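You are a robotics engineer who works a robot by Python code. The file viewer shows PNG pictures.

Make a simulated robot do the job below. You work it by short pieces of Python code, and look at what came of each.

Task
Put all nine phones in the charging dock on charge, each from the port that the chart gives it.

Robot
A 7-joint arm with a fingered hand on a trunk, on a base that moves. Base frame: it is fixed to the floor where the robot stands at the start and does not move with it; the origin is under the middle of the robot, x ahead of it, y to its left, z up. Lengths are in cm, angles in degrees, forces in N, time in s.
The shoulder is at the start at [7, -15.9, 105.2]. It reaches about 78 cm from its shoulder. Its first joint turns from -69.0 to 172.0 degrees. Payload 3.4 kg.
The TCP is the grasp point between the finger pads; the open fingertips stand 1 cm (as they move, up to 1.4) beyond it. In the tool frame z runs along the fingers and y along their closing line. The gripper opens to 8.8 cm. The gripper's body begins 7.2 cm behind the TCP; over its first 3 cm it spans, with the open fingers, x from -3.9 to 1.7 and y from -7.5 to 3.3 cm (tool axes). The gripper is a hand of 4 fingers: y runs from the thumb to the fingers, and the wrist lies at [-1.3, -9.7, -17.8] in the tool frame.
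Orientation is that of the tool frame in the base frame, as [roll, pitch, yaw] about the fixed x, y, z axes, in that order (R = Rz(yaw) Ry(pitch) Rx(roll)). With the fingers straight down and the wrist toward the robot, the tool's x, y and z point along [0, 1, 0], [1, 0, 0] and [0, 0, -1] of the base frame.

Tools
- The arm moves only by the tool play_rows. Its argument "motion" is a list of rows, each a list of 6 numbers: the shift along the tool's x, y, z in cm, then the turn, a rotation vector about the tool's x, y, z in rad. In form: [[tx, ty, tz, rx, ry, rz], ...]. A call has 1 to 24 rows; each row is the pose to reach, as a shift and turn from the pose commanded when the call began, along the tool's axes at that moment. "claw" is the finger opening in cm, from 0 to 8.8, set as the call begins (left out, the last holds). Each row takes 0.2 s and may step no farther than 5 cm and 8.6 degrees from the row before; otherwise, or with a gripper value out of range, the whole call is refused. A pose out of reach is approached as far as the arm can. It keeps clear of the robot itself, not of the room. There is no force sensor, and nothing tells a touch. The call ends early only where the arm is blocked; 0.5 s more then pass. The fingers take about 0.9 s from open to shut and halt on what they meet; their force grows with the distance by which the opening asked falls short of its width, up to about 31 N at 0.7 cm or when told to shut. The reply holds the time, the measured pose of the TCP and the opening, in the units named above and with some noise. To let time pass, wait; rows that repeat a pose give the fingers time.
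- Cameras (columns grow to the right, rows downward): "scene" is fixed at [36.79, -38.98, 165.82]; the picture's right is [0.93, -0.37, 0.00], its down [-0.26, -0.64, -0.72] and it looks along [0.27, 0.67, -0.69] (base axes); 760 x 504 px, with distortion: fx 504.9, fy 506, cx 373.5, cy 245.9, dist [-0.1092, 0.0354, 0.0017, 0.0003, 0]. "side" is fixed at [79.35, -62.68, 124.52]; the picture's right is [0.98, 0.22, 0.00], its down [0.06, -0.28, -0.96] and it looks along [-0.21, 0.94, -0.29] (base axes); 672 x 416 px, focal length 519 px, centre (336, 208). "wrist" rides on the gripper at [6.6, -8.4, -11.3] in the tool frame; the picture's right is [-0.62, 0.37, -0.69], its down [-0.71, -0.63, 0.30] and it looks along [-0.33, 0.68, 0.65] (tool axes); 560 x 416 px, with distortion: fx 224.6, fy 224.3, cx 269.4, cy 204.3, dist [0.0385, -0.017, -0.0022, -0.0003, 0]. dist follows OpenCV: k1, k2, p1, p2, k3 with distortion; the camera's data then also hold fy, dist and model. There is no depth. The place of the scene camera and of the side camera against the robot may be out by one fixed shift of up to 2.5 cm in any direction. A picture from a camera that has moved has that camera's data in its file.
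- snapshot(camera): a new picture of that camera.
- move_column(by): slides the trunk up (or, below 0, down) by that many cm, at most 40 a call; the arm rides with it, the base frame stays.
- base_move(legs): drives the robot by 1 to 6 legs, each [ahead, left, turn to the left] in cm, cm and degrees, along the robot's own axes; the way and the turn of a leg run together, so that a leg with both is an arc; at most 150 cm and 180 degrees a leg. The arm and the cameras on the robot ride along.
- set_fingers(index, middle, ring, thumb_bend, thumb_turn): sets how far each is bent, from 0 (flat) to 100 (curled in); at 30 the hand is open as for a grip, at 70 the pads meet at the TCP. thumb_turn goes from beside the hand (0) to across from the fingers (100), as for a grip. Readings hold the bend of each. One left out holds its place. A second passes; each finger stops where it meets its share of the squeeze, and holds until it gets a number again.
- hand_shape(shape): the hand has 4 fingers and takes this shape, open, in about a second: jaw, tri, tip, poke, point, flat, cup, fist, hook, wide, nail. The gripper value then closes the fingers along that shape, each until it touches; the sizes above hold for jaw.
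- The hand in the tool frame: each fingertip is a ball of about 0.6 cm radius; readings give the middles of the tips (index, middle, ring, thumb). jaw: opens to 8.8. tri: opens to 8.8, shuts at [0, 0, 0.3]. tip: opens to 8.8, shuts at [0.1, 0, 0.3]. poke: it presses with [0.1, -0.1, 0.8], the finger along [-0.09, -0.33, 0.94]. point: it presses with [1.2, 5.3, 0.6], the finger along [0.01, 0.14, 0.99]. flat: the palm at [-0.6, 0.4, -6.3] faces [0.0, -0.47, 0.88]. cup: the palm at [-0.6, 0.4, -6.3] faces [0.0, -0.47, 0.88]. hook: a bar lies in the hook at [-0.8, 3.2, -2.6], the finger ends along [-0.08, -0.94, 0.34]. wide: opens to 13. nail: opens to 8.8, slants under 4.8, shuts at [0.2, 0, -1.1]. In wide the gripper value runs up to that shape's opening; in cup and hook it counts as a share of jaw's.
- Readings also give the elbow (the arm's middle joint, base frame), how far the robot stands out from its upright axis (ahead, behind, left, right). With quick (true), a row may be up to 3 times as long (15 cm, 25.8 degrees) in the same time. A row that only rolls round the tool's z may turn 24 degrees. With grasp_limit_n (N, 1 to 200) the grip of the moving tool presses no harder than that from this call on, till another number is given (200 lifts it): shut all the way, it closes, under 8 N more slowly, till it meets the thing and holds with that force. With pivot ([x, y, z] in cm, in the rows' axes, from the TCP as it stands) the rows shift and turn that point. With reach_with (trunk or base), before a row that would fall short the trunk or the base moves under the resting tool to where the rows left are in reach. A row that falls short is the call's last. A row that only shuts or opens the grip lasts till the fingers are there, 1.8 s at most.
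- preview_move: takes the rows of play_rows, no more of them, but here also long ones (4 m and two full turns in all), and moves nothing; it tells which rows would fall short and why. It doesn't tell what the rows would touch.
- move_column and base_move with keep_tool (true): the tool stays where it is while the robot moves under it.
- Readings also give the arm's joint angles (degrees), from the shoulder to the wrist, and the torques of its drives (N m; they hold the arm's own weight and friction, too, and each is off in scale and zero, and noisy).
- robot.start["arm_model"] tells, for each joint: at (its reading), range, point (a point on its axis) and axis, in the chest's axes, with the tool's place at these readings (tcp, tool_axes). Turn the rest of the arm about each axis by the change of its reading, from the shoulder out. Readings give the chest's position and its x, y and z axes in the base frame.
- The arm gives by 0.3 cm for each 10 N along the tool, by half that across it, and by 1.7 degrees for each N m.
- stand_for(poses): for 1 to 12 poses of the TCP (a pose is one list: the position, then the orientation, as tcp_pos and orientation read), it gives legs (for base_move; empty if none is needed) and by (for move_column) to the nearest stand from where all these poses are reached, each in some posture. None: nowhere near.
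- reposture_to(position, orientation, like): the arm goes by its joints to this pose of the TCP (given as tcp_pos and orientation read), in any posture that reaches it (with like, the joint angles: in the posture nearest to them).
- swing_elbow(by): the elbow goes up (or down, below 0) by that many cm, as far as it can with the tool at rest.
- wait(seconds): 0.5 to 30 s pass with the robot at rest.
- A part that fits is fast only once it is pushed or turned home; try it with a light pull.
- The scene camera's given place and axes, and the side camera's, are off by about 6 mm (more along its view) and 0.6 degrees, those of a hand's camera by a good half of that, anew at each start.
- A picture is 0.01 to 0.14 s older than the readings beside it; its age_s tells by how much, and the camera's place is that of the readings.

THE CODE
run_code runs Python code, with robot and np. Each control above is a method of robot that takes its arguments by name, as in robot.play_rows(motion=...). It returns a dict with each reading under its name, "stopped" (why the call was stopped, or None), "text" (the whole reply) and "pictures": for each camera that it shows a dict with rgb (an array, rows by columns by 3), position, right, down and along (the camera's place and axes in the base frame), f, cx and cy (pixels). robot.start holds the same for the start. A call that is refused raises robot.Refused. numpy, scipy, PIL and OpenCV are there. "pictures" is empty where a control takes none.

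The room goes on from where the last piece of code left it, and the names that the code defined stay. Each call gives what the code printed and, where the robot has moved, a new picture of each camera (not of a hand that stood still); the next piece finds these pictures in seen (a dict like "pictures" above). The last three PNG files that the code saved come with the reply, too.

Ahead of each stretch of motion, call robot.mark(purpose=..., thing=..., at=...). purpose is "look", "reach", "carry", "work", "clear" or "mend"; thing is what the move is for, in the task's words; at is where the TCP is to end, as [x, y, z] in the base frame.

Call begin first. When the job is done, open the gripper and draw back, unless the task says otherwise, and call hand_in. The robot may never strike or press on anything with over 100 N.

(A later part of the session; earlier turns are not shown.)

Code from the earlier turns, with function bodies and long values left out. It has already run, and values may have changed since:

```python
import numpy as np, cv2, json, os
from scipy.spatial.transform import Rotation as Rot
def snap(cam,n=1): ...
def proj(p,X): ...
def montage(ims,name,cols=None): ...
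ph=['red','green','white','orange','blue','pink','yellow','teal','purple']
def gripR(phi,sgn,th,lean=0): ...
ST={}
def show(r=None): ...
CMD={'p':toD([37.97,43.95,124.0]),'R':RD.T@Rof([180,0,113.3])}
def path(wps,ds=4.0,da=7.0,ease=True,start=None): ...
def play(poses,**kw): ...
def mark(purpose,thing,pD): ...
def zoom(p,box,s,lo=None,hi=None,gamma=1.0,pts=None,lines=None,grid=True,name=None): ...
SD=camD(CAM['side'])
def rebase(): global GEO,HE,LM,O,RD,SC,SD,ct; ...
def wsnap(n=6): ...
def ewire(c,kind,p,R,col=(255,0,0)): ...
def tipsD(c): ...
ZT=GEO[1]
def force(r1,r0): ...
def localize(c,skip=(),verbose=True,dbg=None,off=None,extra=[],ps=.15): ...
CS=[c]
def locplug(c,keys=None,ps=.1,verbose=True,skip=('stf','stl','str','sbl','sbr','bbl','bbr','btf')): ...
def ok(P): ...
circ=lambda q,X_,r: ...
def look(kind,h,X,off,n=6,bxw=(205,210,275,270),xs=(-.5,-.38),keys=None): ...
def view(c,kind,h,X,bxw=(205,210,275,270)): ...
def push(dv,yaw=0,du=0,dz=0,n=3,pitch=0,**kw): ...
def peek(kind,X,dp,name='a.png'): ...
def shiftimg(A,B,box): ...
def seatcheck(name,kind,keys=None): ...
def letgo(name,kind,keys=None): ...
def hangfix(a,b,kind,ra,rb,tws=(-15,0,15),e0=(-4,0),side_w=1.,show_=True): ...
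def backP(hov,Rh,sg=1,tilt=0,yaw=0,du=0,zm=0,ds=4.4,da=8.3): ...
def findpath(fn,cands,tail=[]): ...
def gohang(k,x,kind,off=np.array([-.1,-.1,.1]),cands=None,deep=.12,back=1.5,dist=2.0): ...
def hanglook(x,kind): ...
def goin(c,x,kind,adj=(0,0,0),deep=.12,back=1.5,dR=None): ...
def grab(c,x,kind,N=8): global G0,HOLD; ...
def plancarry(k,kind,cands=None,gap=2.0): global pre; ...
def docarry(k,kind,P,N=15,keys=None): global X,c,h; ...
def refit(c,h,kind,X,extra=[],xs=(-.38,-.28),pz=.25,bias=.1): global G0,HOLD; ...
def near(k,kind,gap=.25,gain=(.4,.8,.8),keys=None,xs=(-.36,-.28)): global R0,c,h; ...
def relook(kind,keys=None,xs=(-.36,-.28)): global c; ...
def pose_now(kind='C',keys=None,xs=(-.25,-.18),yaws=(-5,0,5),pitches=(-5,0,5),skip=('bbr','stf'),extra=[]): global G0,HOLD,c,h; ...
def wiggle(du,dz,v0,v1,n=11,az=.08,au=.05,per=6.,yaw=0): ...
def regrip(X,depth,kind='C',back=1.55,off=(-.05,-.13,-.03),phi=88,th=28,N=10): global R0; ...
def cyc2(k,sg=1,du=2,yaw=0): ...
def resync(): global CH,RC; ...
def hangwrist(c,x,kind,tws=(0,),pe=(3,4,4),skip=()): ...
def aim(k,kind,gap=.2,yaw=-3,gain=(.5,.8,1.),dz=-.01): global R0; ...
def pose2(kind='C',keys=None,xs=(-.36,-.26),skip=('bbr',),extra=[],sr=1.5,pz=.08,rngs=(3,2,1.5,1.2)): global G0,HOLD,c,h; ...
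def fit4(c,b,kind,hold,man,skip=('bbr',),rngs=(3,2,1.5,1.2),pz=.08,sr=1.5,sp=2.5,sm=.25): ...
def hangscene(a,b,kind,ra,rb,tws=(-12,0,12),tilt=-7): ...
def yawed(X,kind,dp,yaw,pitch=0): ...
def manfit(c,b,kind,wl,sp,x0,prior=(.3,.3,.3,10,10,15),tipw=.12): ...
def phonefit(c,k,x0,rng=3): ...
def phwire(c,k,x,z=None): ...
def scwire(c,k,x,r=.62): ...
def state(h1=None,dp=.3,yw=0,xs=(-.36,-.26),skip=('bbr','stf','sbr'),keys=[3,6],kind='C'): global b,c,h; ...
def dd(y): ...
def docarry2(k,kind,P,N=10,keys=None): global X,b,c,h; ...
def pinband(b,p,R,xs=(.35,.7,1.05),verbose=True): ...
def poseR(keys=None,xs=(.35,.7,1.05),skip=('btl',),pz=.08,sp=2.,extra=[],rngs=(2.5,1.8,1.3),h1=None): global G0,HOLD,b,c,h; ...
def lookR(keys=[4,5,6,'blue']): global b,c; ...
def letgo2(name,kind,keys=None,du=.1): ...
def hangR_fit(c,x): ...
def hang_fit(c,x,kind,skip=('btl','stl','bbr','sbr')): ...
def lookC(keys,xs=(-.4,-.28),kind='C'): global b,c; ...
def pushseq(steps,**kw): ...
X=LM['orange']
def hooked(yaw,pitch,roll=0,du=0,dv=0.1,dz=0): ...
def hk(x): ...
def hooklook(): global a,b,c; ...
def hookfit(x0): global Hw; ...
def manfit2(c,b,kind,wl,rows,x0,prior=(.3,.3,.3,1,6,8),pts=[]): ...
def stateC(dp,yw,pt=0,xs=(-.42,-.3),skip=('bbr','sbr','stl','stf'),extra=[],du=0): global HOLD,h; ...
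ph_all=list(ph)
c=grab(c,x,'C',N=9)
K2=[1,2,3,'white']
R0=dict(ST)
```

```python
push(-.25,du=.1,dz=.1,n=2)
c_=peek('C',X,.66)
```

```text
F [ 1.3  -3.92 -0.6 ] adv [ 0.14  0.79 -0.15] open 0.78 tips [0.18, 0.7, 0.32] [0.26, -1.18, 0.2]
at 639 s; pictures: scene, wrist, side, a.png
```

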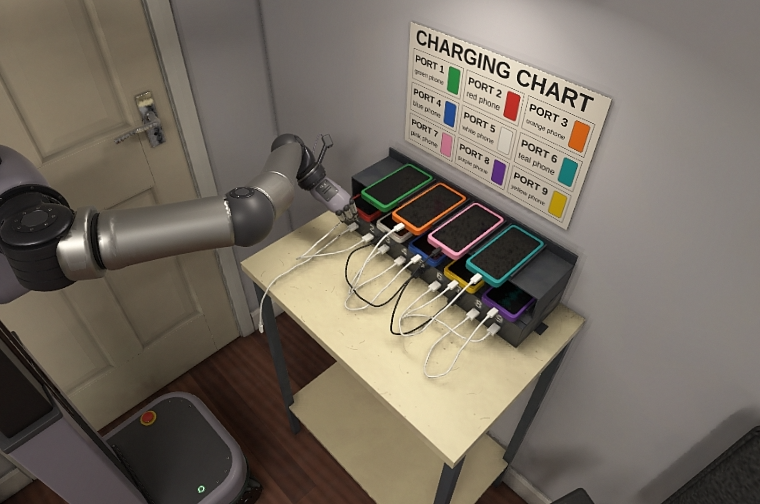

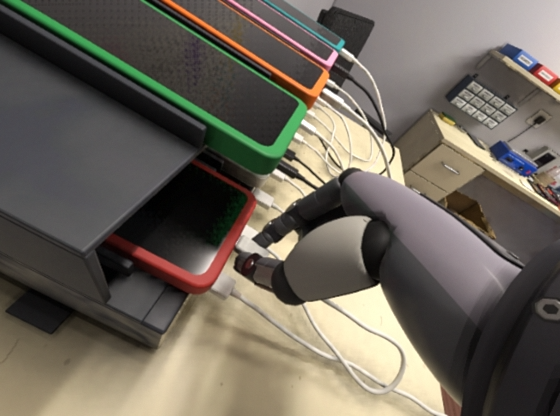

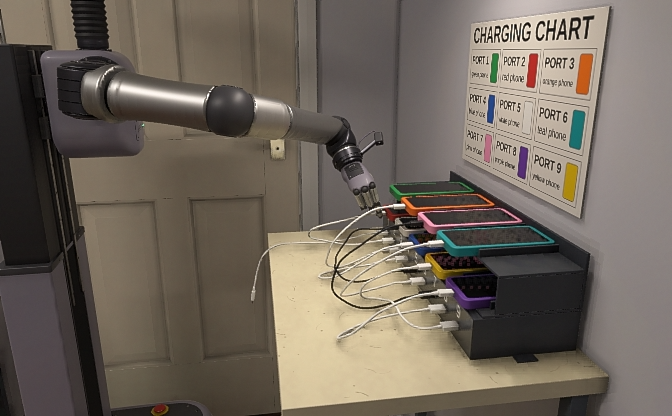

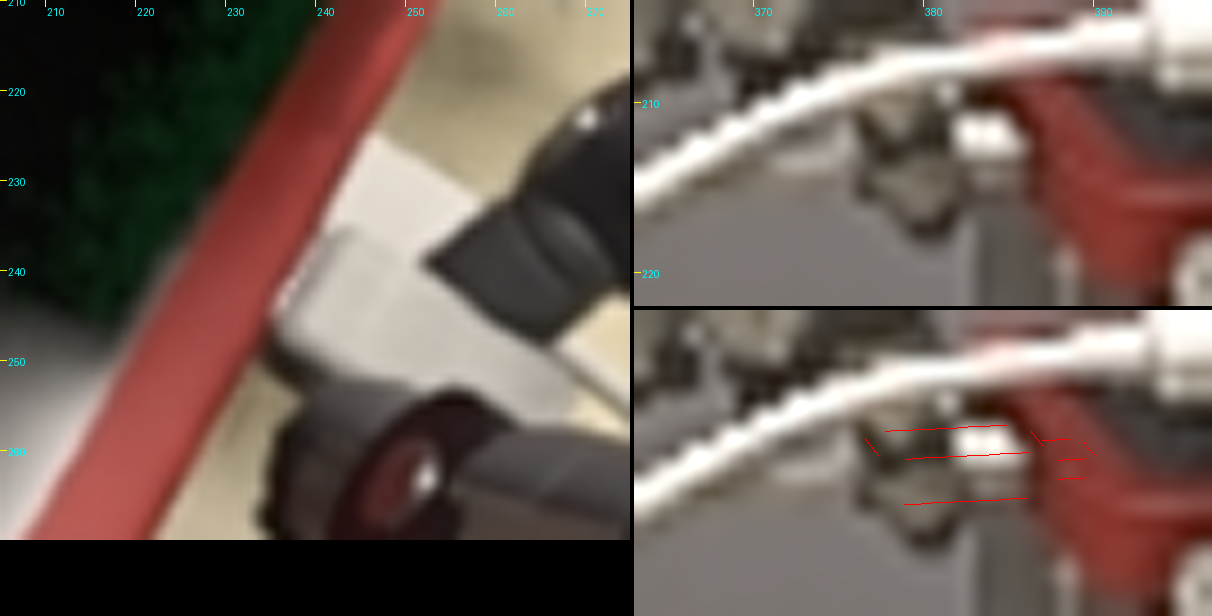

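```python
ph[:]=[k for k in ph_all if k!='red']
c=localize(wsnap(12),off=np.array([.1,.1,-.3]));c=locplug(c,keys=K2);ph[:]=ph_all
b=dict(SD);s=snap('side',16);b['avg']=s['avg'];b['rgb']=s['rgb'];b.pop('_f32',None);c['side']=b
xr=phonefit(c,'red',[0,-.2,0]);xr=phonefit(c,'red',xr,rng=2)
X0=LM['red'].copy();X=X0+[xr[0],xr[1],0]
stateC(.57,-4,-4,xs=(-.45,-.3));print('tips',tipsD(c)+[0,0,ZT],'X',X,'cam',c['position'])
```

```text
loc +- [0.02 0.02 0.01] pts 1/2 edges 22/22 | tcp [-18.95  -1.77  92.25] off [ 0.13  0.05 -0.39] [-0.09 -0.2  -0.19]
with plugs 21 shift [ 0. -0. -0.] +- [0.02 0.02 0.01] off [ 0.13  0.05 -0.39]
red shift u,v,yaw [ 0.1  -0.2   0.27] +- [0.03 0.02 0.56] 7 [[0.0, 0.7], [0.9, 0.7], [1.8, 0.7], [2.5, 0.7], [3.4, 1.6], [3.4, 2.2], [3.4, 2.9]]
red shift u,v,yaw [ 0.1  -0.21  0.44] +- [0.03 0.02 0.57] 7 [[0.0, 0.7], [0.9, 0.7], [1.8, 0.7], [2.5, 0.7], [3.4, 1.6], [3.4, 2.2], [3.4, 2.9]]
band x -0.45 col 383.3 centre off 0.20 width 2.10 hi 203
band x -0.3 col 384.0 centre off 0.20 width 2.10 hi 206
d [ 0.13 -0.    0.    0.54 -0.8  -3.5 ] side [0.02 0.02] [('btl', -0.2), ('bbl', 0.0), ('btr', 0.0), ('btr', 1.1), ('btf', -0.0)]
tip-target [0.17 0.68 0.06] roll,pitch(down+),yaw [ 0.81 -4.78 -7.51]
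pinch [[-1.25 -0.95 -0.05]
 [-1.34  0.93  0.05]]
tips [[-18.23  -1.52  92.03]
 [-20.11  -1.37  92.15]] X [-19.1   -0.19  92.19] cam [-26.92   0.24 104.7 ]
at 639 s; pictures: a.png
```

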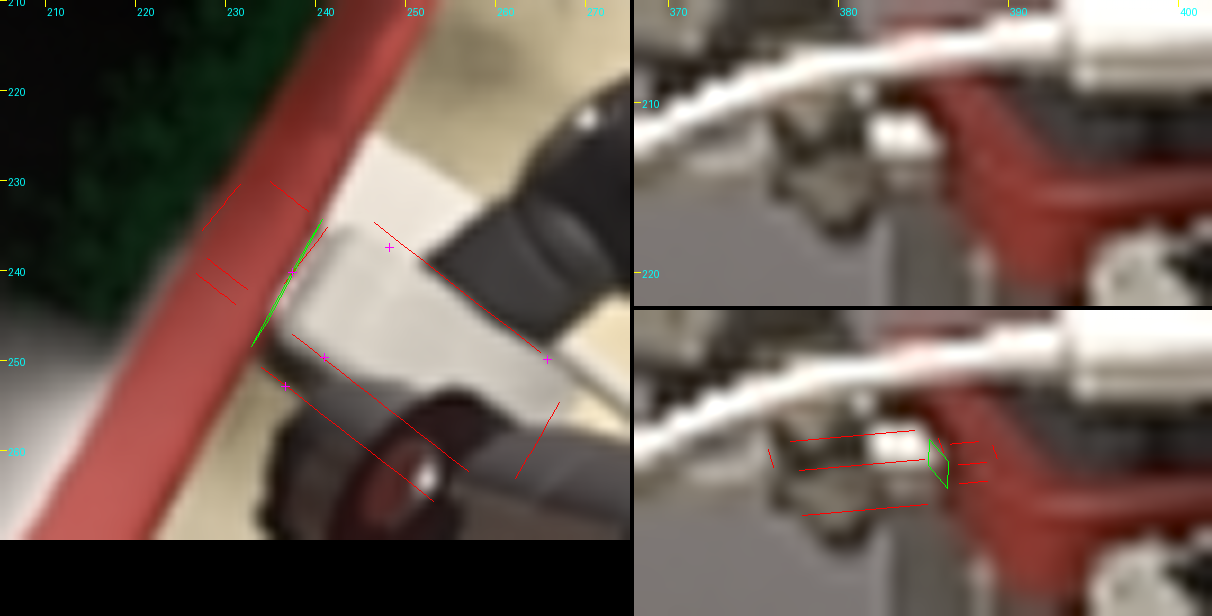

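```python
mark('work','USB-C plug into the red phone',CMD['p']+[0,1.6,-.15])
pushseq([(.25,.08,.05,0),(.55,.08,.03,0),(.85,.04,-.03,0),(1.05,0,-.07,0)],claw=0,grasp_limit_n=19)
def lookR(name,keys,dp,yw,pt,x0=(0,0,0),xs=(-.4,-.28)):
    global c,b,X
    ph[:]=[k for k in ph_all if k!=name]
    c=localize(wsnap(12),off=c['off']);c=locplug(c,keys=keys,verbose=False);ph[:]=ph_all
    b=dict(SD);s=snap('side',16);b['avg']=s['avg'];b['rgb']=s['rgb'];b.pop('_f32',None);c['side']=b;CS.append(c)
    xr=phonefit(c,name,x0);xr=phonefit(c,name,xr,rng=2);X=LM[name]+[xr[0],xr[1],0]
    stateC(dp,yw,pt,xs=xs,skip=('bbr','sbr','stl','stf','btf','str','sbl'));print('tips',tipsD(c)+[0,0,ZT],'X',X,'cam',c['position'],'off',c['off'])
lookR('red',K2,.58,0,0)
```

```text
F [-0.24  5.79 -1.08] adv [0.39 1.43 0.02] open 0.69 tips [0.18, 0.7, 0.32] [-0.06, -1.08, 0.21]
loc +- [0.03 0.02 0.02] pts 1/1 edges 22/22 | tcp [-19.25  -1.18  92.51] off [-0.18 -0.41 -0.05] [-0.13  0.64 -0.36]
red shift u,v,yaw [-0.14  0.05  0.3 ] +- [0.03 0.02 0.6 ] 6 [[0.0, 0.7], [0.9, 0.7], [1.8, 0.7], [2.5, 0.7], [3.4, 1.6], [3.4, 2.2]]
red shift u,v,yaw [-0.12  0.05  0.24] +- [0.03 0.02 0.65] 6 [[0.0, 0.7], [0.9, 0.7], [1.8, 0.7], [2.5, 0.7], [3.4, 1.6], [3.4, 2.2]]
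band x -0.4 col 384.7 centre off -2.00 width 1.10 hi 103
band x -0.28 col 385.2 centre off 0.65 width 2.20 hi 165
d [-0.    0.04 -0.   -0.44 -0.02 -0.89] side [ 2.19 -0.46] [('btl', 0.2), ('bbl', -0.3), ('btr', 0.1)]
tip-target [-0.    0.58 -0.  ] roll,pitch(down+),yaw [-0.44 -0.02 -0.89]
pinch [[-0.9  -0.83  0.09]
 [-1.07  0.96  0.11]]
tips [[-18.52  -0.93  92.29]
 [-20.32  -1.07  92.29]] X [-19.32   0.07  92.19] cam [-27.03   0.87 105.08] off [-0.16 -0.41 -0.06]
at 640 s; pictures: scene, wrist, side, a.png
```

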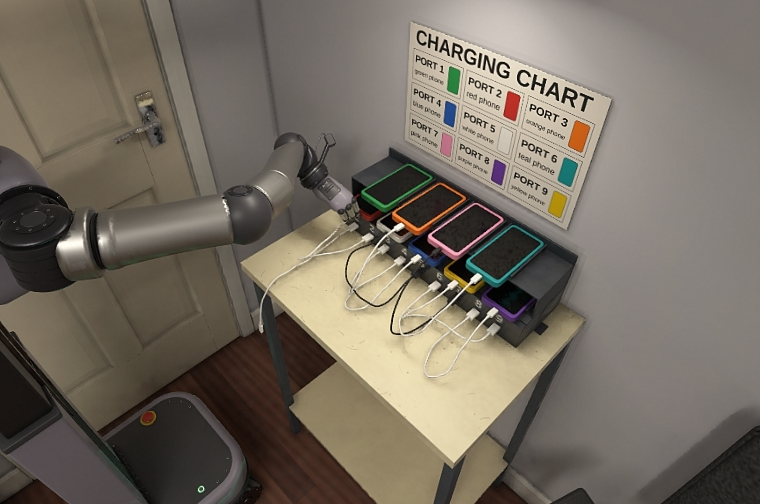

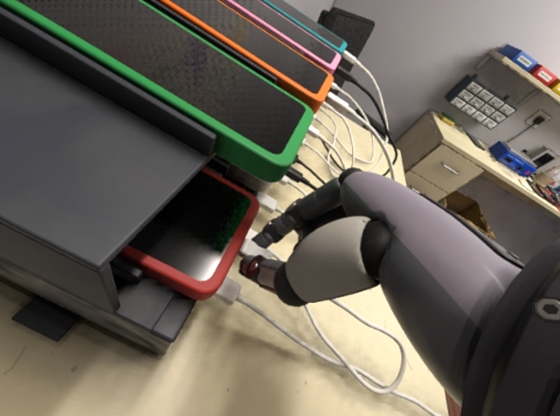

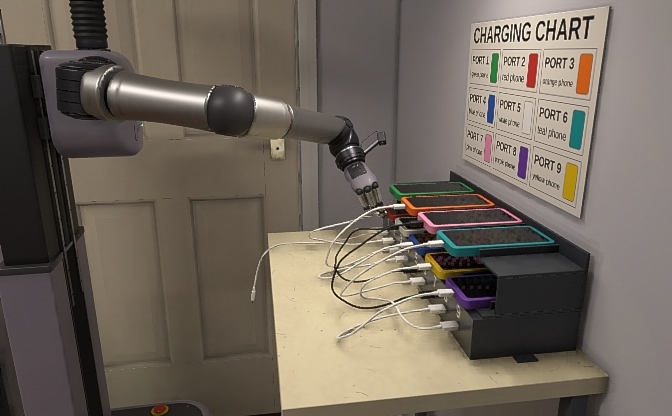

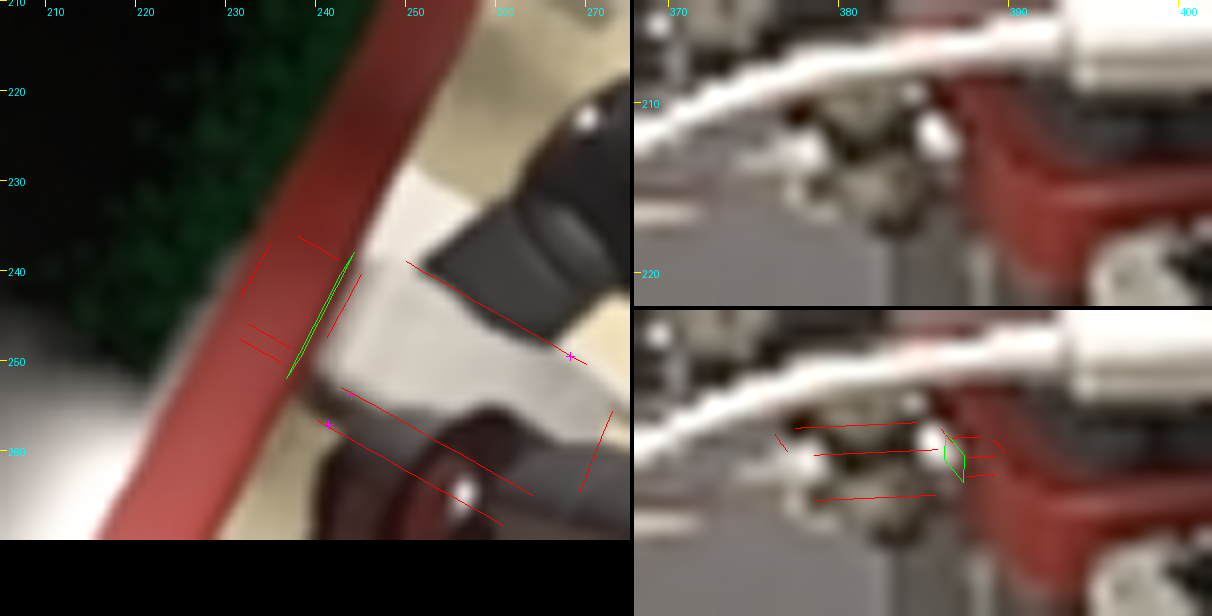

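```python
push(.8,du=-.12,dz=-.03,yaw=-1,n=4,claw=0,grasp_limit_n=24)
c_=peek('C',LM['red'],.66)
```

```text
F [-0.35 13.88 -1.33] adv [ 0.12  1.8  -0.01] open 0.56 tips [0.18, 0.7, 0.32] [-0.35, -1.0, 0.1]
at 641 s; pictures: scene, wrist, side, a.png
```

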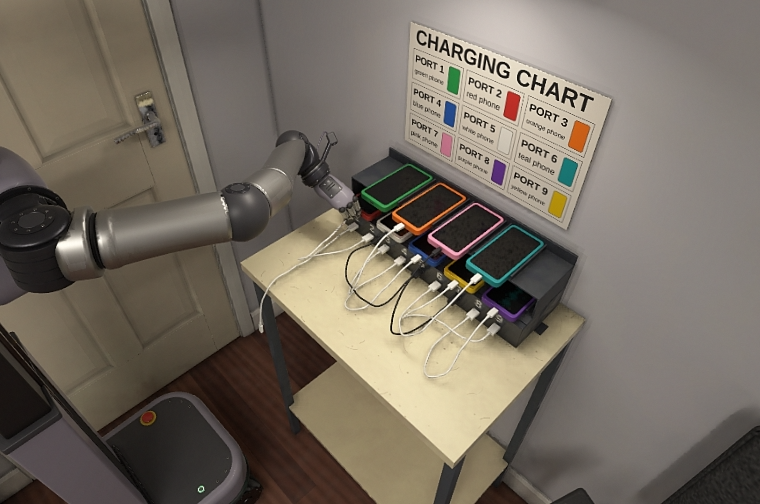

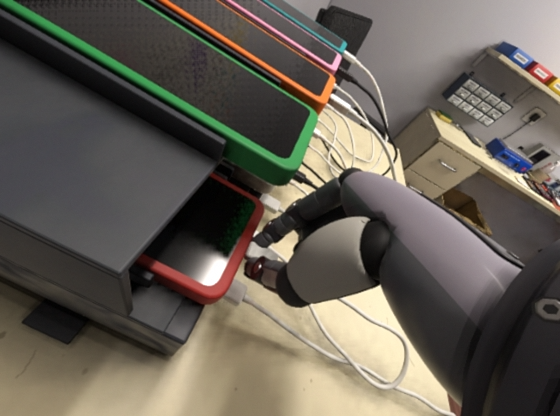

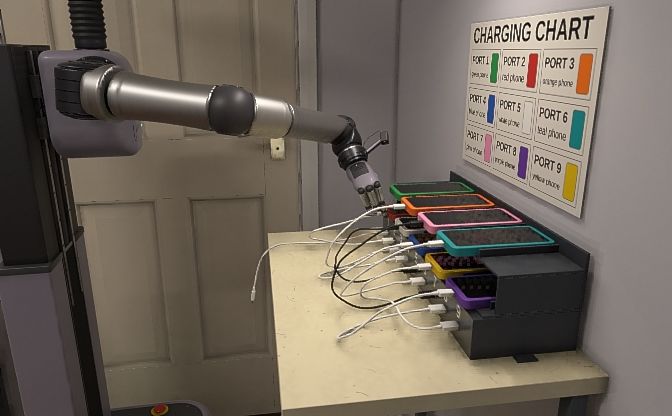

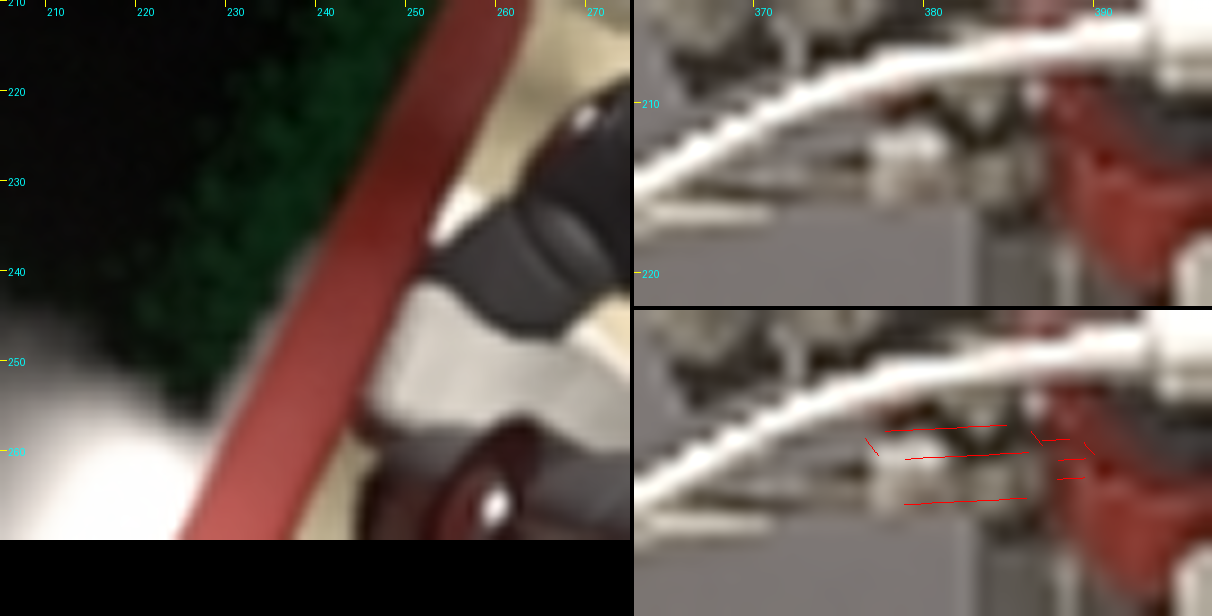

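```python
p0,R_=CMD['p'].copy(),CMD['R'].copy()
mark('clear','plug in the red phone',p0+[0,-2.0,.1])
play([(p0+[0,-.45,.03],R_),(p0+[.03,-.9,.08],R_)],claw=0,grasp_limit_n=12);print(force(ST,R0))
R=gripR(90,1,25);tg=LM['red']+[0,-1.65,0.0];off=np.array([.1,0.05,-.3]);g=tg-R@np.array([.07,-.08,.33])-off;print(g,CMD['p'],np.degrees(Rot.from_matrix(R@CMD['R'].T).as_rotvec()))
s0=(CMD['p'].copy(),CMD['R'].copy())
play([s0]+path([(g,R)],ds=.5,da=2.5),claw=2.0,grasp_limit_n=12);show()
c['off']=off
lookR('red',K2,.62,0,0)
```

```text
[0.66 3.78 0.24]
[-19.22  -1.89  92.76] [-19.17  -0.87  92.62] [1.37 0.45 4.4 ]
t 644.3 tcpD [-19.11  -1.76  92.58] ori [180.0, -25.1, 21.4] open 1.95 stopped None 
 q [84.8, 33.5, 80.3, 80.1, 47.2, 93.9, -28.8] tau [14.95, 0.4, 5.19, -0.49, -0.37, 0.11, -0.19] 
 tips [[-0.03, 1.59, 0.39], [-0.71, -0.28, -3.92], [-2.14, -0.66, -4.7], [0.08, -1.7, 0.23]] bend [60.0, 93.0, 95.0, 60.0, 100.0] elbow [ -9.41 -31.53 114.94] chest [-0.97, 33.77, 117.65]
loc +- [0.03 0.02 0.01] pts 1/2 edges 19/19 | tcp [-19.18  -1.98  92.33] off [ 0.04 -0.09 -0.43] [ 0.14 -0.08 -0.15]
red shift u,v,yaw [-0.07  0.07  0.13] +- [0.02 0.01 0.41] 8 [[-0.9, 0.7], [0.0, 0.7], [0.9, 0.7], [1.8, 0.7], [2.5, 0.7], [3.4, 1.6], [3.4, 2.2], [3.4, 2.9]]
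red shift u,v,yaw [-0.08  0.07 -0.07] +- [0.02 0.01 0.41] 8 [[-0.9, 0.7], [0.0, 0.7], [0.9, 0.7], [1.8, 0.7], [2.5, 0.7], [3.4, 1.6], [3.4, 2.2], [3.4, 2.9]]
band x -0.4 col 385.0 centre off 0.45 width 2.00 hi 194
band x -0.28 col 385.5 centre off 0.45 width 2.20 hi 196
d [-0.03 -0.03  0.01 -0.3   2.35 -1.62] side [-0.01  0.02] [('btl', -0.2), ('btl', 0.2), ('btl', 0.2), ('bbl', 0.0), ('bbl', -0.1), ('bbl', -0.1), ('btb', 0.6), ('btb', -0.5)]
tip-target [ 0.09  0.59 -0.08] roll,pitch(down+),yaw [-0.33  2.34 -1.63]
pinch [[-1.81 -1.67 -0.25]
 [-1.87  1.62 -0.05]]
tips [[-17.59  -1.85  91.98]
 [-20.88  -1.81  92.16]] X [-19.28   0.08  92.19] cam [-27.12  -0.8  104.92] off [ 0.04 -0.1  -0.42]
at 644 s; pictures: scene, wrist, side, a.png
```

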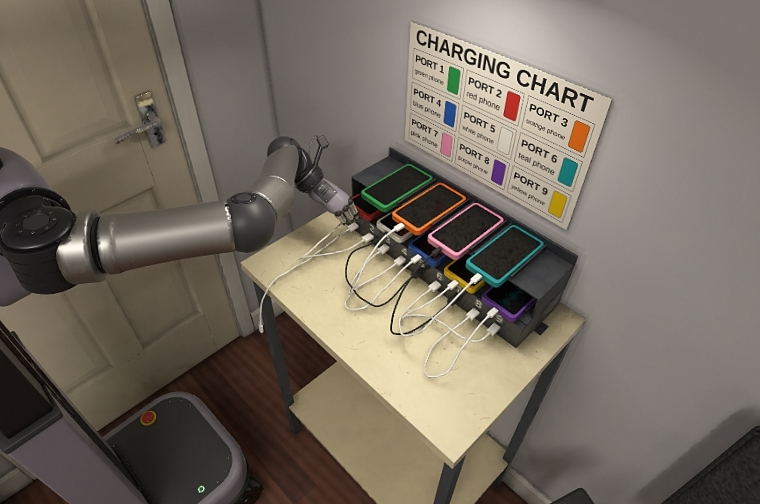

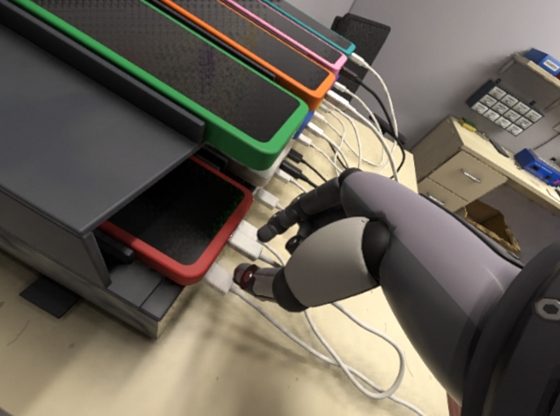

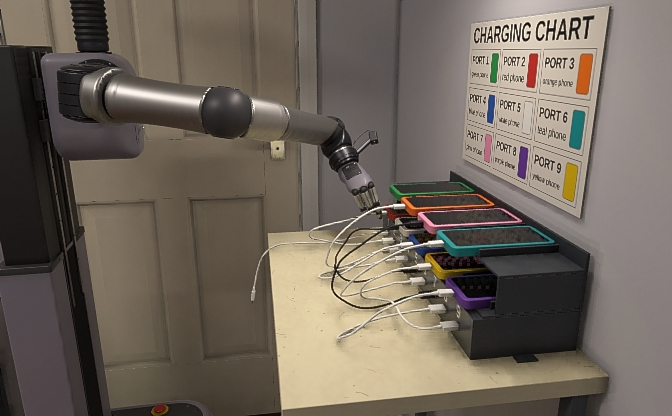

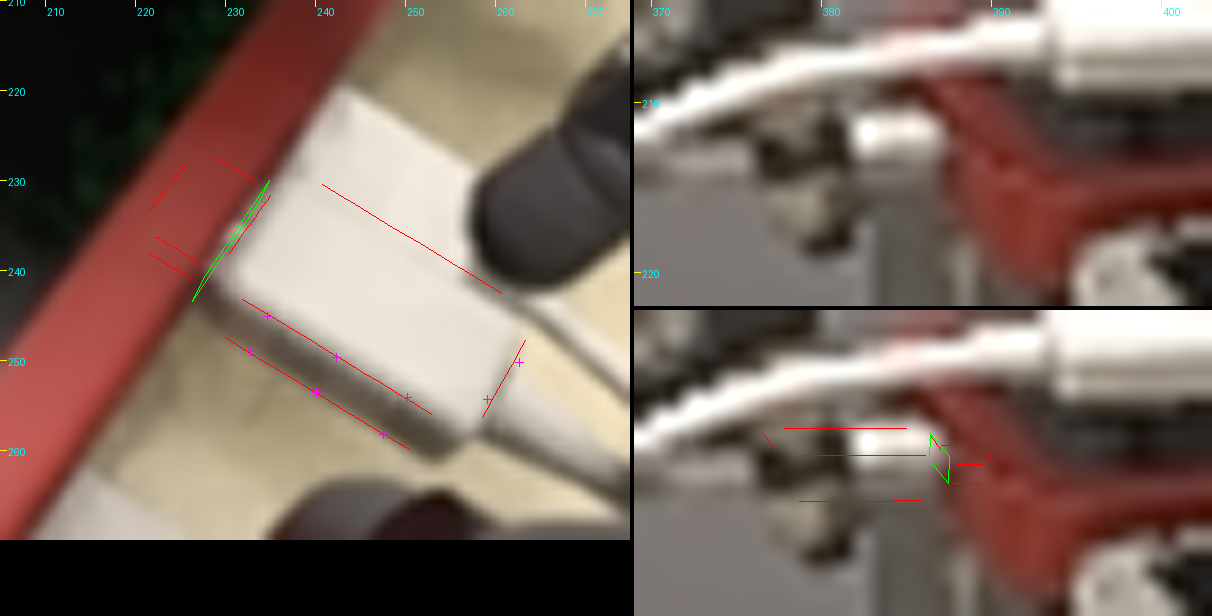

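```python
cw=wsnap(30);cc=dict(c);cc['avg']=cw['avg'];cc.pop('_f32',None)
bx=(220,222,246,250)
i1=zoom(cc,bx,22,gamma=.9);T_=[i1]
for dp in(.58,.66):
    T_.append(zoom(cc,bx,22,gamma=.9,lines=ewire(cc,'C',*yawed(X+[.06,0,0],'C',dp,-1.5,0))+phwire(cc,'red',[X[0]+19.2,X[1]-.01,0],z=(0,.3))))
montage(T_,'a.png',3)
# profile along v through the plug's top centre line
ts=np.arange(-.5,.31,.03);Q=np.array([X+[.06,t,.13] for t in ts]);uv=proj(cc,Q)-.5
pr=cv2.remap(cc['avg'].astype(np.float32),uv[None,:,0].astype(np.float32),uv[None,:,1].astype(np.float32),cv2.INTER_CUBIC)[0]
print(np.c_[ts,pr].round(2))
```

```text
[[ -0.5  224.4  215.87 202.74]
 [ -0.47 223.74 215.15 202.09]
 [ -0.44 222.93 214.29 201.36]
 [ -0.41 222.35 213.67 200.87]
 [ -0.38 222.24 213.48 200.8 ]
 [ -0.35 222.07 213.17 200.7 ]
 [ -0.32 221.86 212.89 200.63]
 [ -0.29 220.89 211.83 199.79]
 [ -0.26 220.12 210.99 199.07]
 [ -0.23 217.92 208.78 197.03]
 [ -0.2  208.57 199.41 188.05]
 [ -0.17 196.82 187.61 176.57]
 [ -0.14 182.01 172.35 161.94]
 [ -0.11 165.95 155.44 145.98]
 [ -0.08 155.83 143.49 134.99]
 [ -0.05 156.27 139.18 131.95]
 [ -0.02 165.6  143.12 136.96]
 [  0.01 157.51 126.6  121.35]
 [  0.04 131.57  90.47  85.92]
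 [  0.07 107.94  55.54  51.27]
 [  0.1  104.98  39.48  35.31]
 [  0.13 114.14  40.67  36.43]
 [  0.16 125.29  45.99  41.6 ]
 [  0.19 134.09  49.66  45.16]
 [  0.22 137.    50.97  46.36]
 [  0.25 138.65  51.76  47.04]
 [  0.28 138.89  52.02  47.2 ]
 [  0.31 138.92  52.38  47.49]]
at 644 s; pictures: a.png
```

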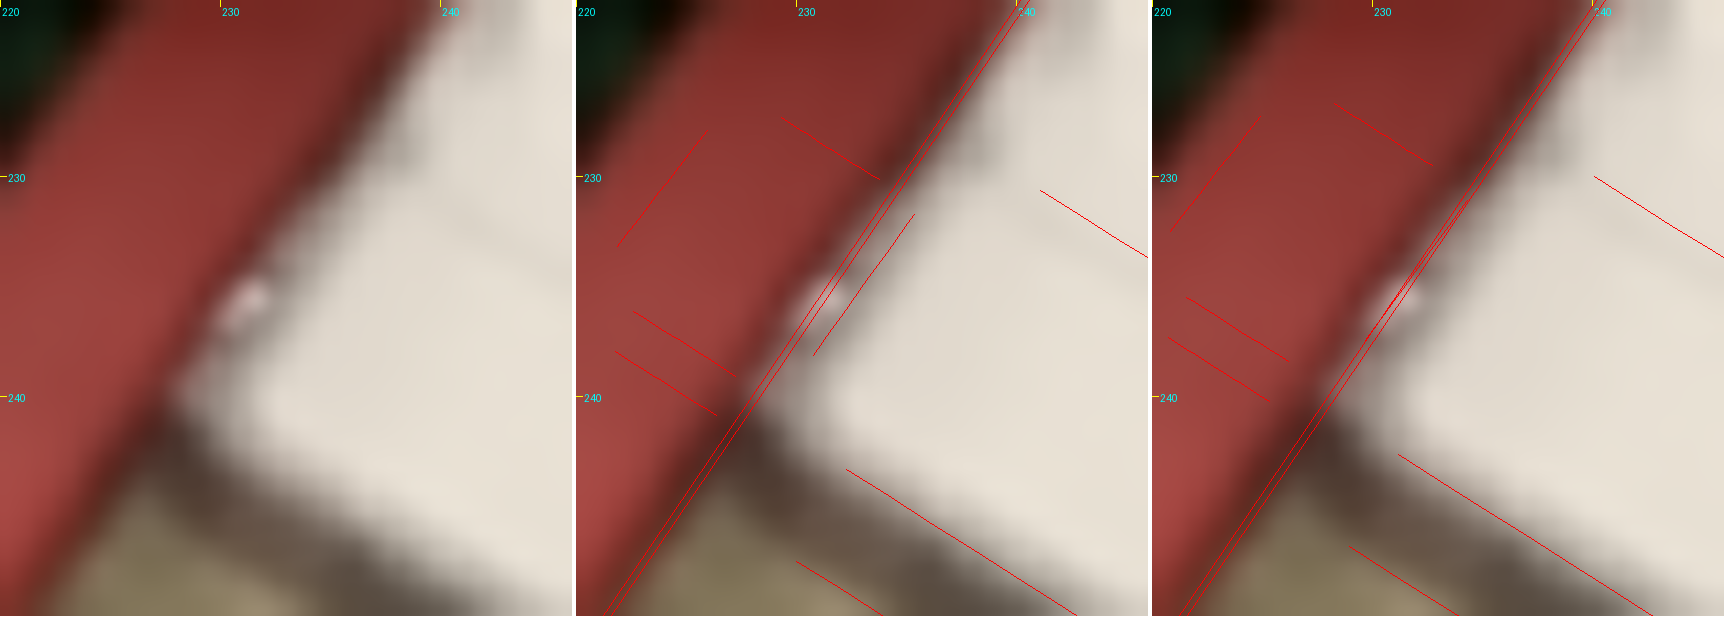

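```python
mark('work','USB-C plug into the red phone',CMD['p']+[-.2,1.4,-.05])
pushseq([(.08,0,.14,-2),(.08,0,.14,-2)],claw=0,grasp_limit_n=14);R0=dict(ST)
lookR('red',K2,.59,0,0,x0=(-.08,.07,0))
```

```text
F [-0.68 -2.93  1.98] adv [-0.03  0.46  0.19] open 0.58 tips [0.08, 0.77, 0.37] [-0.05, -1.04, 0.3]
loc +- [0.02 0.02 0.01] pts 1/2 edges 25/25 | tcp [-19.13  -2.    92.55] off [ 0.09 -0.19 -0.35] [-0.1   0.17  0.1 ]
red shift u,v,yaw [-0.1   0.05 -0.23] +- [0.02 0.01 0.41] 8 [[-0.9, 0.7], [0.0, 0.7], [0.9, 0.7], [1.8, 0.7], [2.5, 0.7], [3.4, 1.6], [3.4, 2.2], [3.4, 2.9]]
red shift u,v,yaw [-0.1   0.05 -0.2 ] +- [0.02 0.01 0.41] 8 [[-0.9, 0.7], [0.0, 0.7], [0.9, 0.7], [1.8, 0.7], [2.5, 0.7], [3.4, 1.6], [3.4, 2.2], [3.4, 2.9]]
band x -0.4 col 384.7 centre off 0.25 width 1.60 hi 191
band x -0.28 col 385.3 centre off 0.30 width 1.70 hi 188
d [-0.08 -0.07  0.01 -0.32  0.51  1.34] side [ 0.02 -0.02] [('btl', -0.0), ('btl', 0.2), ('bbl', -0.1), ('bbl', -0.3), ('btr', 0.2), ('btb', 0.0)]
tip-target [ 0.02  0.51 -0.01] roll,pitch(down+),yaw [-0.32  0.51  1.34]
pinch [[-1.73 -0.87  0.03]
 [-1.78  0.94  0.06]]
tips [[-18.35  -1.8   92.24]
 [-20.17  -1.89  92.26]] X [-19.3    0.06  92.19] cam [-26.97  -0.53 105.16] off [ 0.1  -0.19 -0.36]
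at 646 s; pictures: scene, wrist, side, a.png
```

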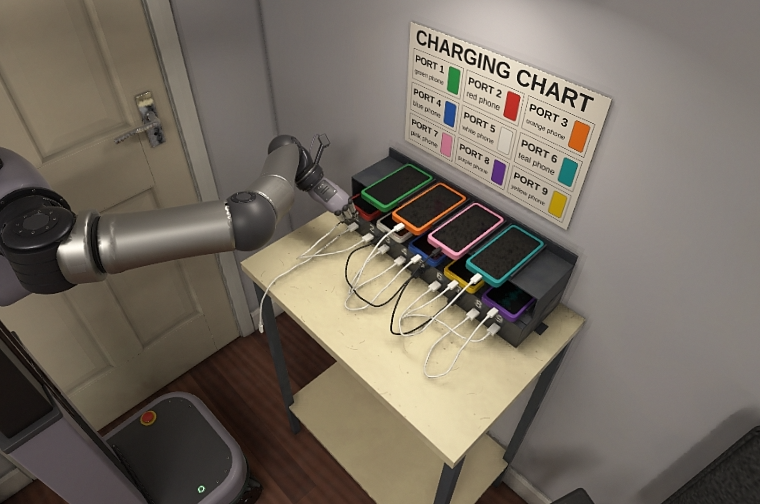

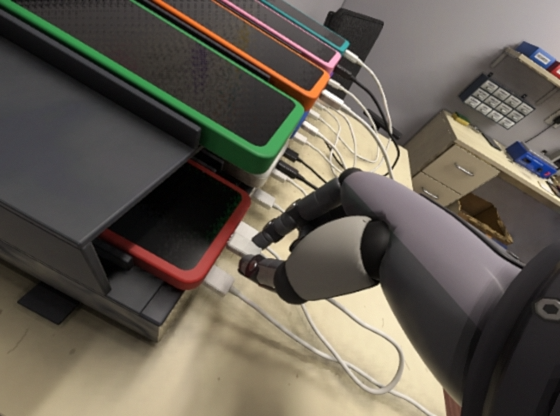

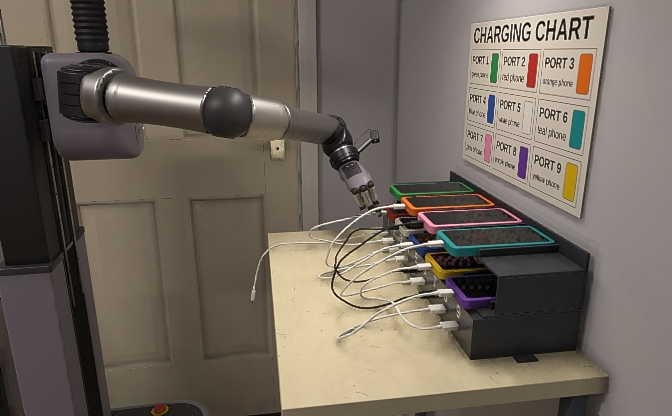

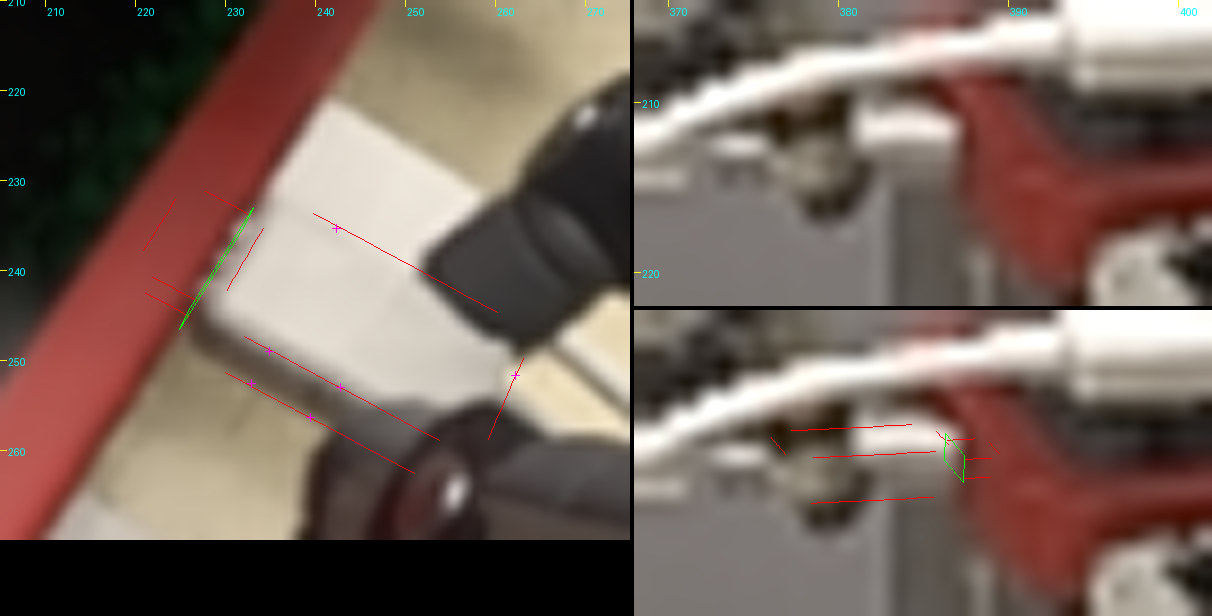

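```python
pushseq([(.25,-.03,-.05,-.5),(.55,-.08,-.13,-1.5),(.85,-.13,-.2,-2.5),(1.0,-.15,-.23,-3)],claw=0,grasp_limit_n=26)
lookR('red',K2,.62,0,0,x0=(-.08,.07,0))
```

```text
F [-1.93 13.92 -3.45] adv [-0.01  0.52  0.07] open 0.38 tips [0.08, 0.77, 0.37] [-0.35, -0.9, 0.1]
loc +- [0.02 0.02 0.02] pts 0/1 edges 26/26 | tcp [-19.58  -1.57  92.8 ] off [-0.19 -0.75  0.13] [-0.42  0.59 -0.39]
red shift u,v,yaw [-0.1   0.06 -0.07] +- [0.03 0.02 0.58] 7 [[0.0, 0.7], [0.9, 0.7], [1.8, 0.7], [2.5, 0.7], [3.4, 1.6], [3.4, 2.2], [3.4, 2.9]]
red shift u,v,yaw [-0.11  0.06 -0.2 ] +- [0.03 0.02 0.57] 7 [[0.0, 0.7], [0.9, 0.7], [1.8, 0.7], [2.5, 0.7], [3.4, 1.6], [3.4, 2.2], [3.4, 2.9]]
band x -0.4 col 384.9 centre off 0.50 width 2.10 hi 192
band x -0.28 col 385.5 centre off 0.50 width 2.10 hi 189
d [-0.03 -0.11 -0.01 -0.35  1.    0.41] side [-0.02 -0.01] [('btl', 0.1), ('btl', 0.1), ('bbl', -0.3), ('bbl', -0.1), ('btr', 0.6), ('btb', 0.0)]
tip-target [ 0.09  0.59 -0.05] roll,pitch(down+),yaw [-0.35  1.    0.4 ]
pinch [[-1.43 -0.83  0.06]
 [-1.77  0.88  0.13]]
tips [[-18.38  -1.42  92.24]
 [-20.09  -1.77  92.31]] X [-19.31   0.08  92.19] cam [-26.97   0.46 105.11] off [ 0.22 -0.75 -0.13]
at 647 s; pictures: scene, wrist, side, a.png
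```

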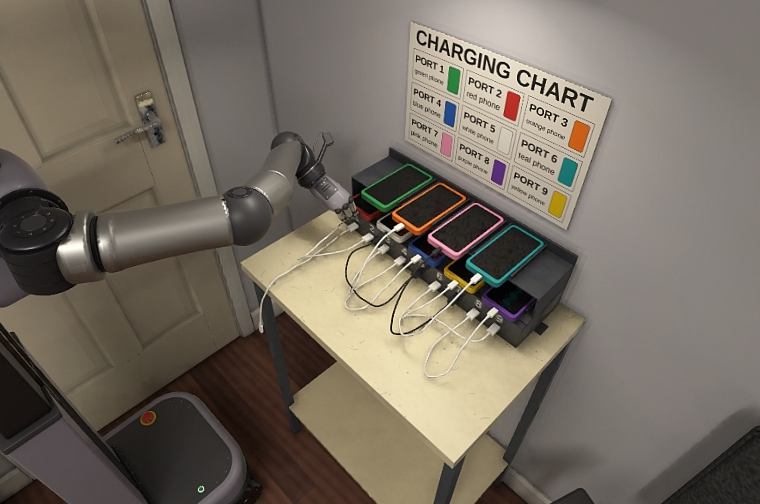

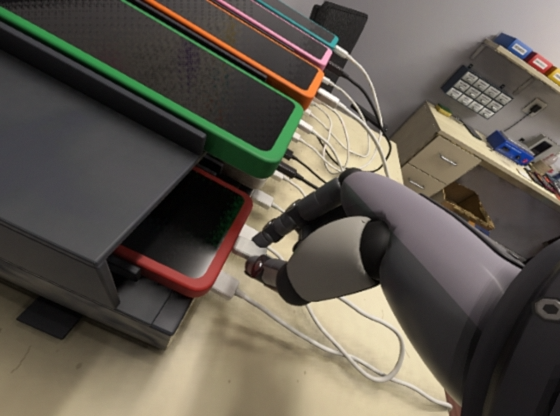

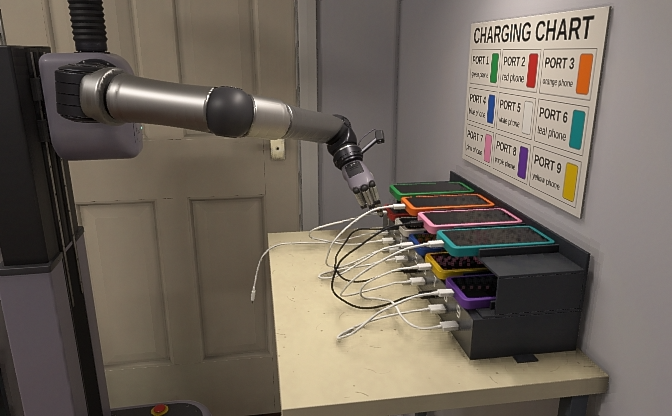

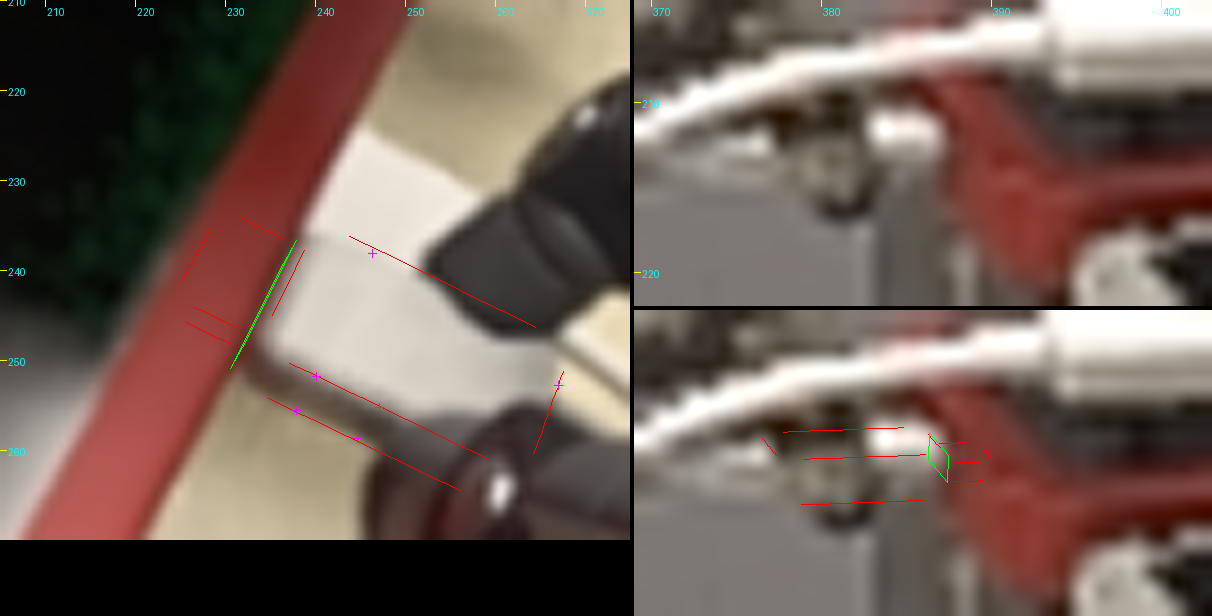

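```python
pushseq([(.2,-.03,0,-.5),(.42,-.06,0,-1)],claw=0,grasp_limit_n=30)
lookR('red',K2,.62,0,0,x0=(-.1,.07,0))
```

```text
F [-2.12 19.52 -3.18] adv [-0.22  0.67  0.08] open 0.34 tips [0.07, 0.9, 0.35] [-0.31, -0.79, 0.11]
loc +- [0.02 0.02 0.02] pts 0/1 edges 25/25 | tcp [-19.66  -1.38  92.83] off [-0.2  -0.98  0.16] [-0.11  0.5  -0.33]
red shift u,v,yaw [-0.12  0.07 -0.44] +- [0.03 0.02 0.58] 6 [[0.0, 0.7], [0.9, 0.7], [1.8, 0.7], [2.5, 0.7], [3.4, 1.6], [3.4, 2.2]]
red shift u,v,yaw [-0.13  0.08 -0.72] +- [0.03 0.02 0.58] 6 [[0.0, 0.7], [0.9, 0.7], [1.8, 0.7], [2.5, 0.7], [3.4, 1.6], [3.4, 2.2]]
band x -0.4 col 384.9 centre off 0.40 width 1.90 hi 200
band x -0.28 col 385.5 centre off 0.45 width 2.00 hi 197
d [ 0.01 -0.1  -0.   -0.45  0.61 -0.46] side [ 0.   -0.04] [('btl', 0.1), ('btl', 0.1), ('bbl', -0.3), ('bbl', -0.0), ('btb', -0.0)]
tip-target [ 0.12  0.63 -0.02] roll,pitch(down+),yaw [-0.45  0.61 -0.46]
pinch [[-1.33 -0.89  0.1 ]
 [-1.6   0.84  0.16]]
tips [[-18.35  -1.28  92.3 ]
 [-20.07  -1.53  92.35]] X [-19.33   0.09  92.19] cam [-27.05   0.71 105.15] off [ 0.19 -0.98 -0.09]
at 648 s; pictures: scene, wrist, side, a.png
```

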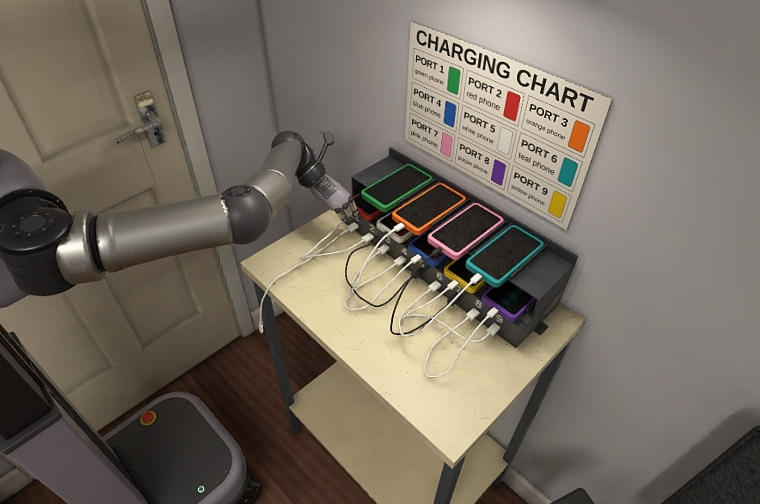

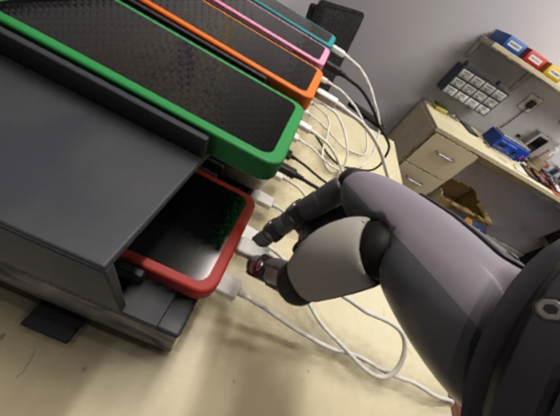

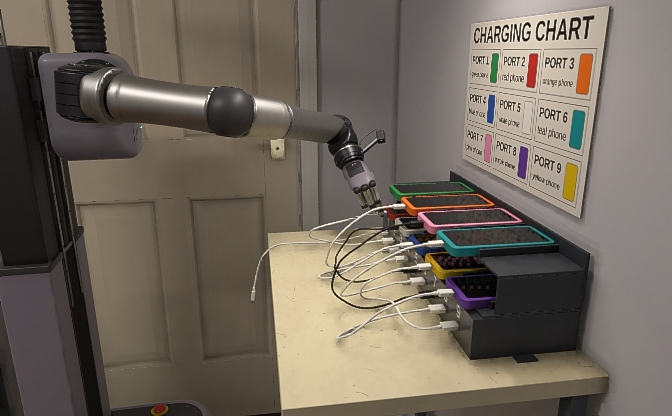

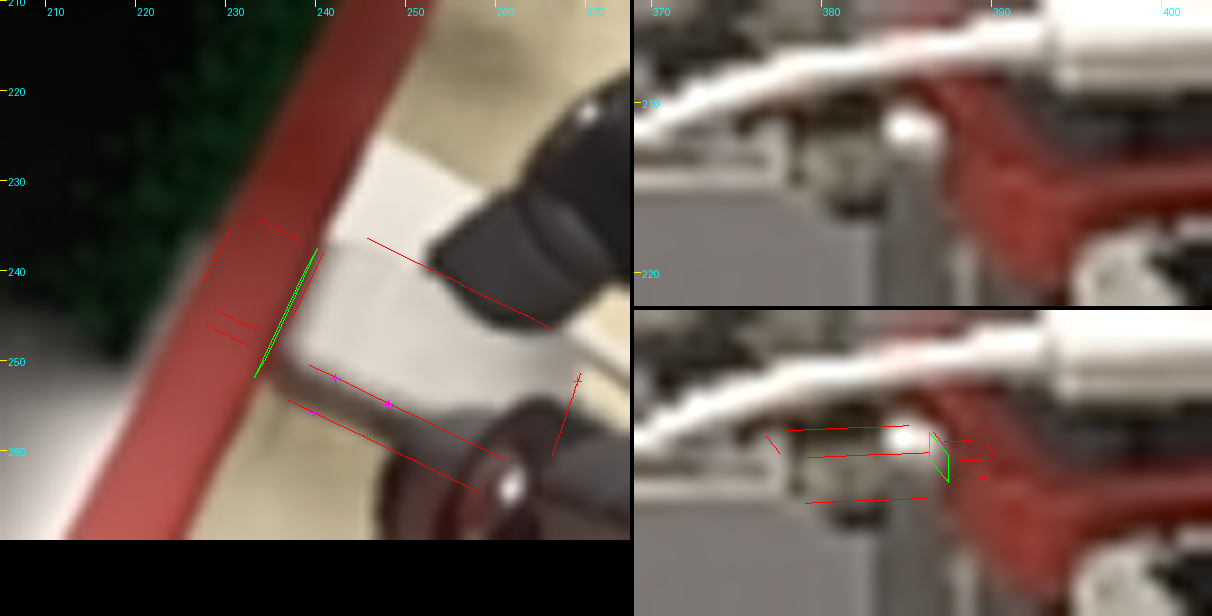

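```python
mark('work','light pull on the plug in the red phone',CMD['p']+[.2,-1.4,.22])
push(-1.4,du=.2,dz=.22,yaw=4,claw=0,grasp_limit_n=11)
lookR('red',K2,.62,0,0,x0=(-.1,0,0))
```

```text
F [ 0.27  1.44 -1.02] adv [-0.08  0.19  0.08] open 0.41 tips [-0.01, 0.77, 0.42] [0.25, -1.08, 0.18]
loc +- [0.02 0.02 0.01] pts 1/2 edges 22/22 | tcp [-19.21  -1.86  92.55] off [ 0.02 -0.06 -0.35] [0.01 0.21 0.02]
red shift u,v,yaw [-0.11  0.05 -0.15] +- [0.02 0.01 0.42] 8 [[-0.9, 0.7], [0.0, 0.7], [0.9, 0.7], [1.8, 0.7], [2.5, 0.7], [3.4, 1.6], [3.4, 2.2], [3.4, 2.9]]
red shift u,v,yaw [-0.09  0.05 -0.23] +- [0.02 0.01 0.42] 8 [[-0.9, 0.7], [0.0, 0.7], [0.9, 0.7], [1.8, 0.7], [2.5, 0.7], [3.4, 1.6], [3.4, 2.2], [3.4, 2.9]]
band x -0.4 col 384.9 centre off 0.20 width 2.30 hi 188
band x -0.28 col 385.4 centre off 0.20 width 2.50 hi 197
d [-0.04 -0.01  0.    0.1  -0.21 -1.29] side [0.01 0.01] [('btl', -0.0), ('bbl', -0.1), ('btr', 0.3), ('btb', 0.0)]
tip-target [0.06 0.58 0.01] roll,pitch(down+),yaw [ 0.1  -0.21 -1.29]
pinch [[-1.67 -0.86 -0.04]
 [-1.52  0.99  0.29]]
tips [[-18.43  -1.71  92.15]
 [-20.28  -1.51  92.49]] X [-19.29   0.07  92.19] cam [-27.04  -0.39 105.16] off [ 0.03 -0.06 -0.35]
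at 649 s; pictures: scene, wrist, side, a.png
```

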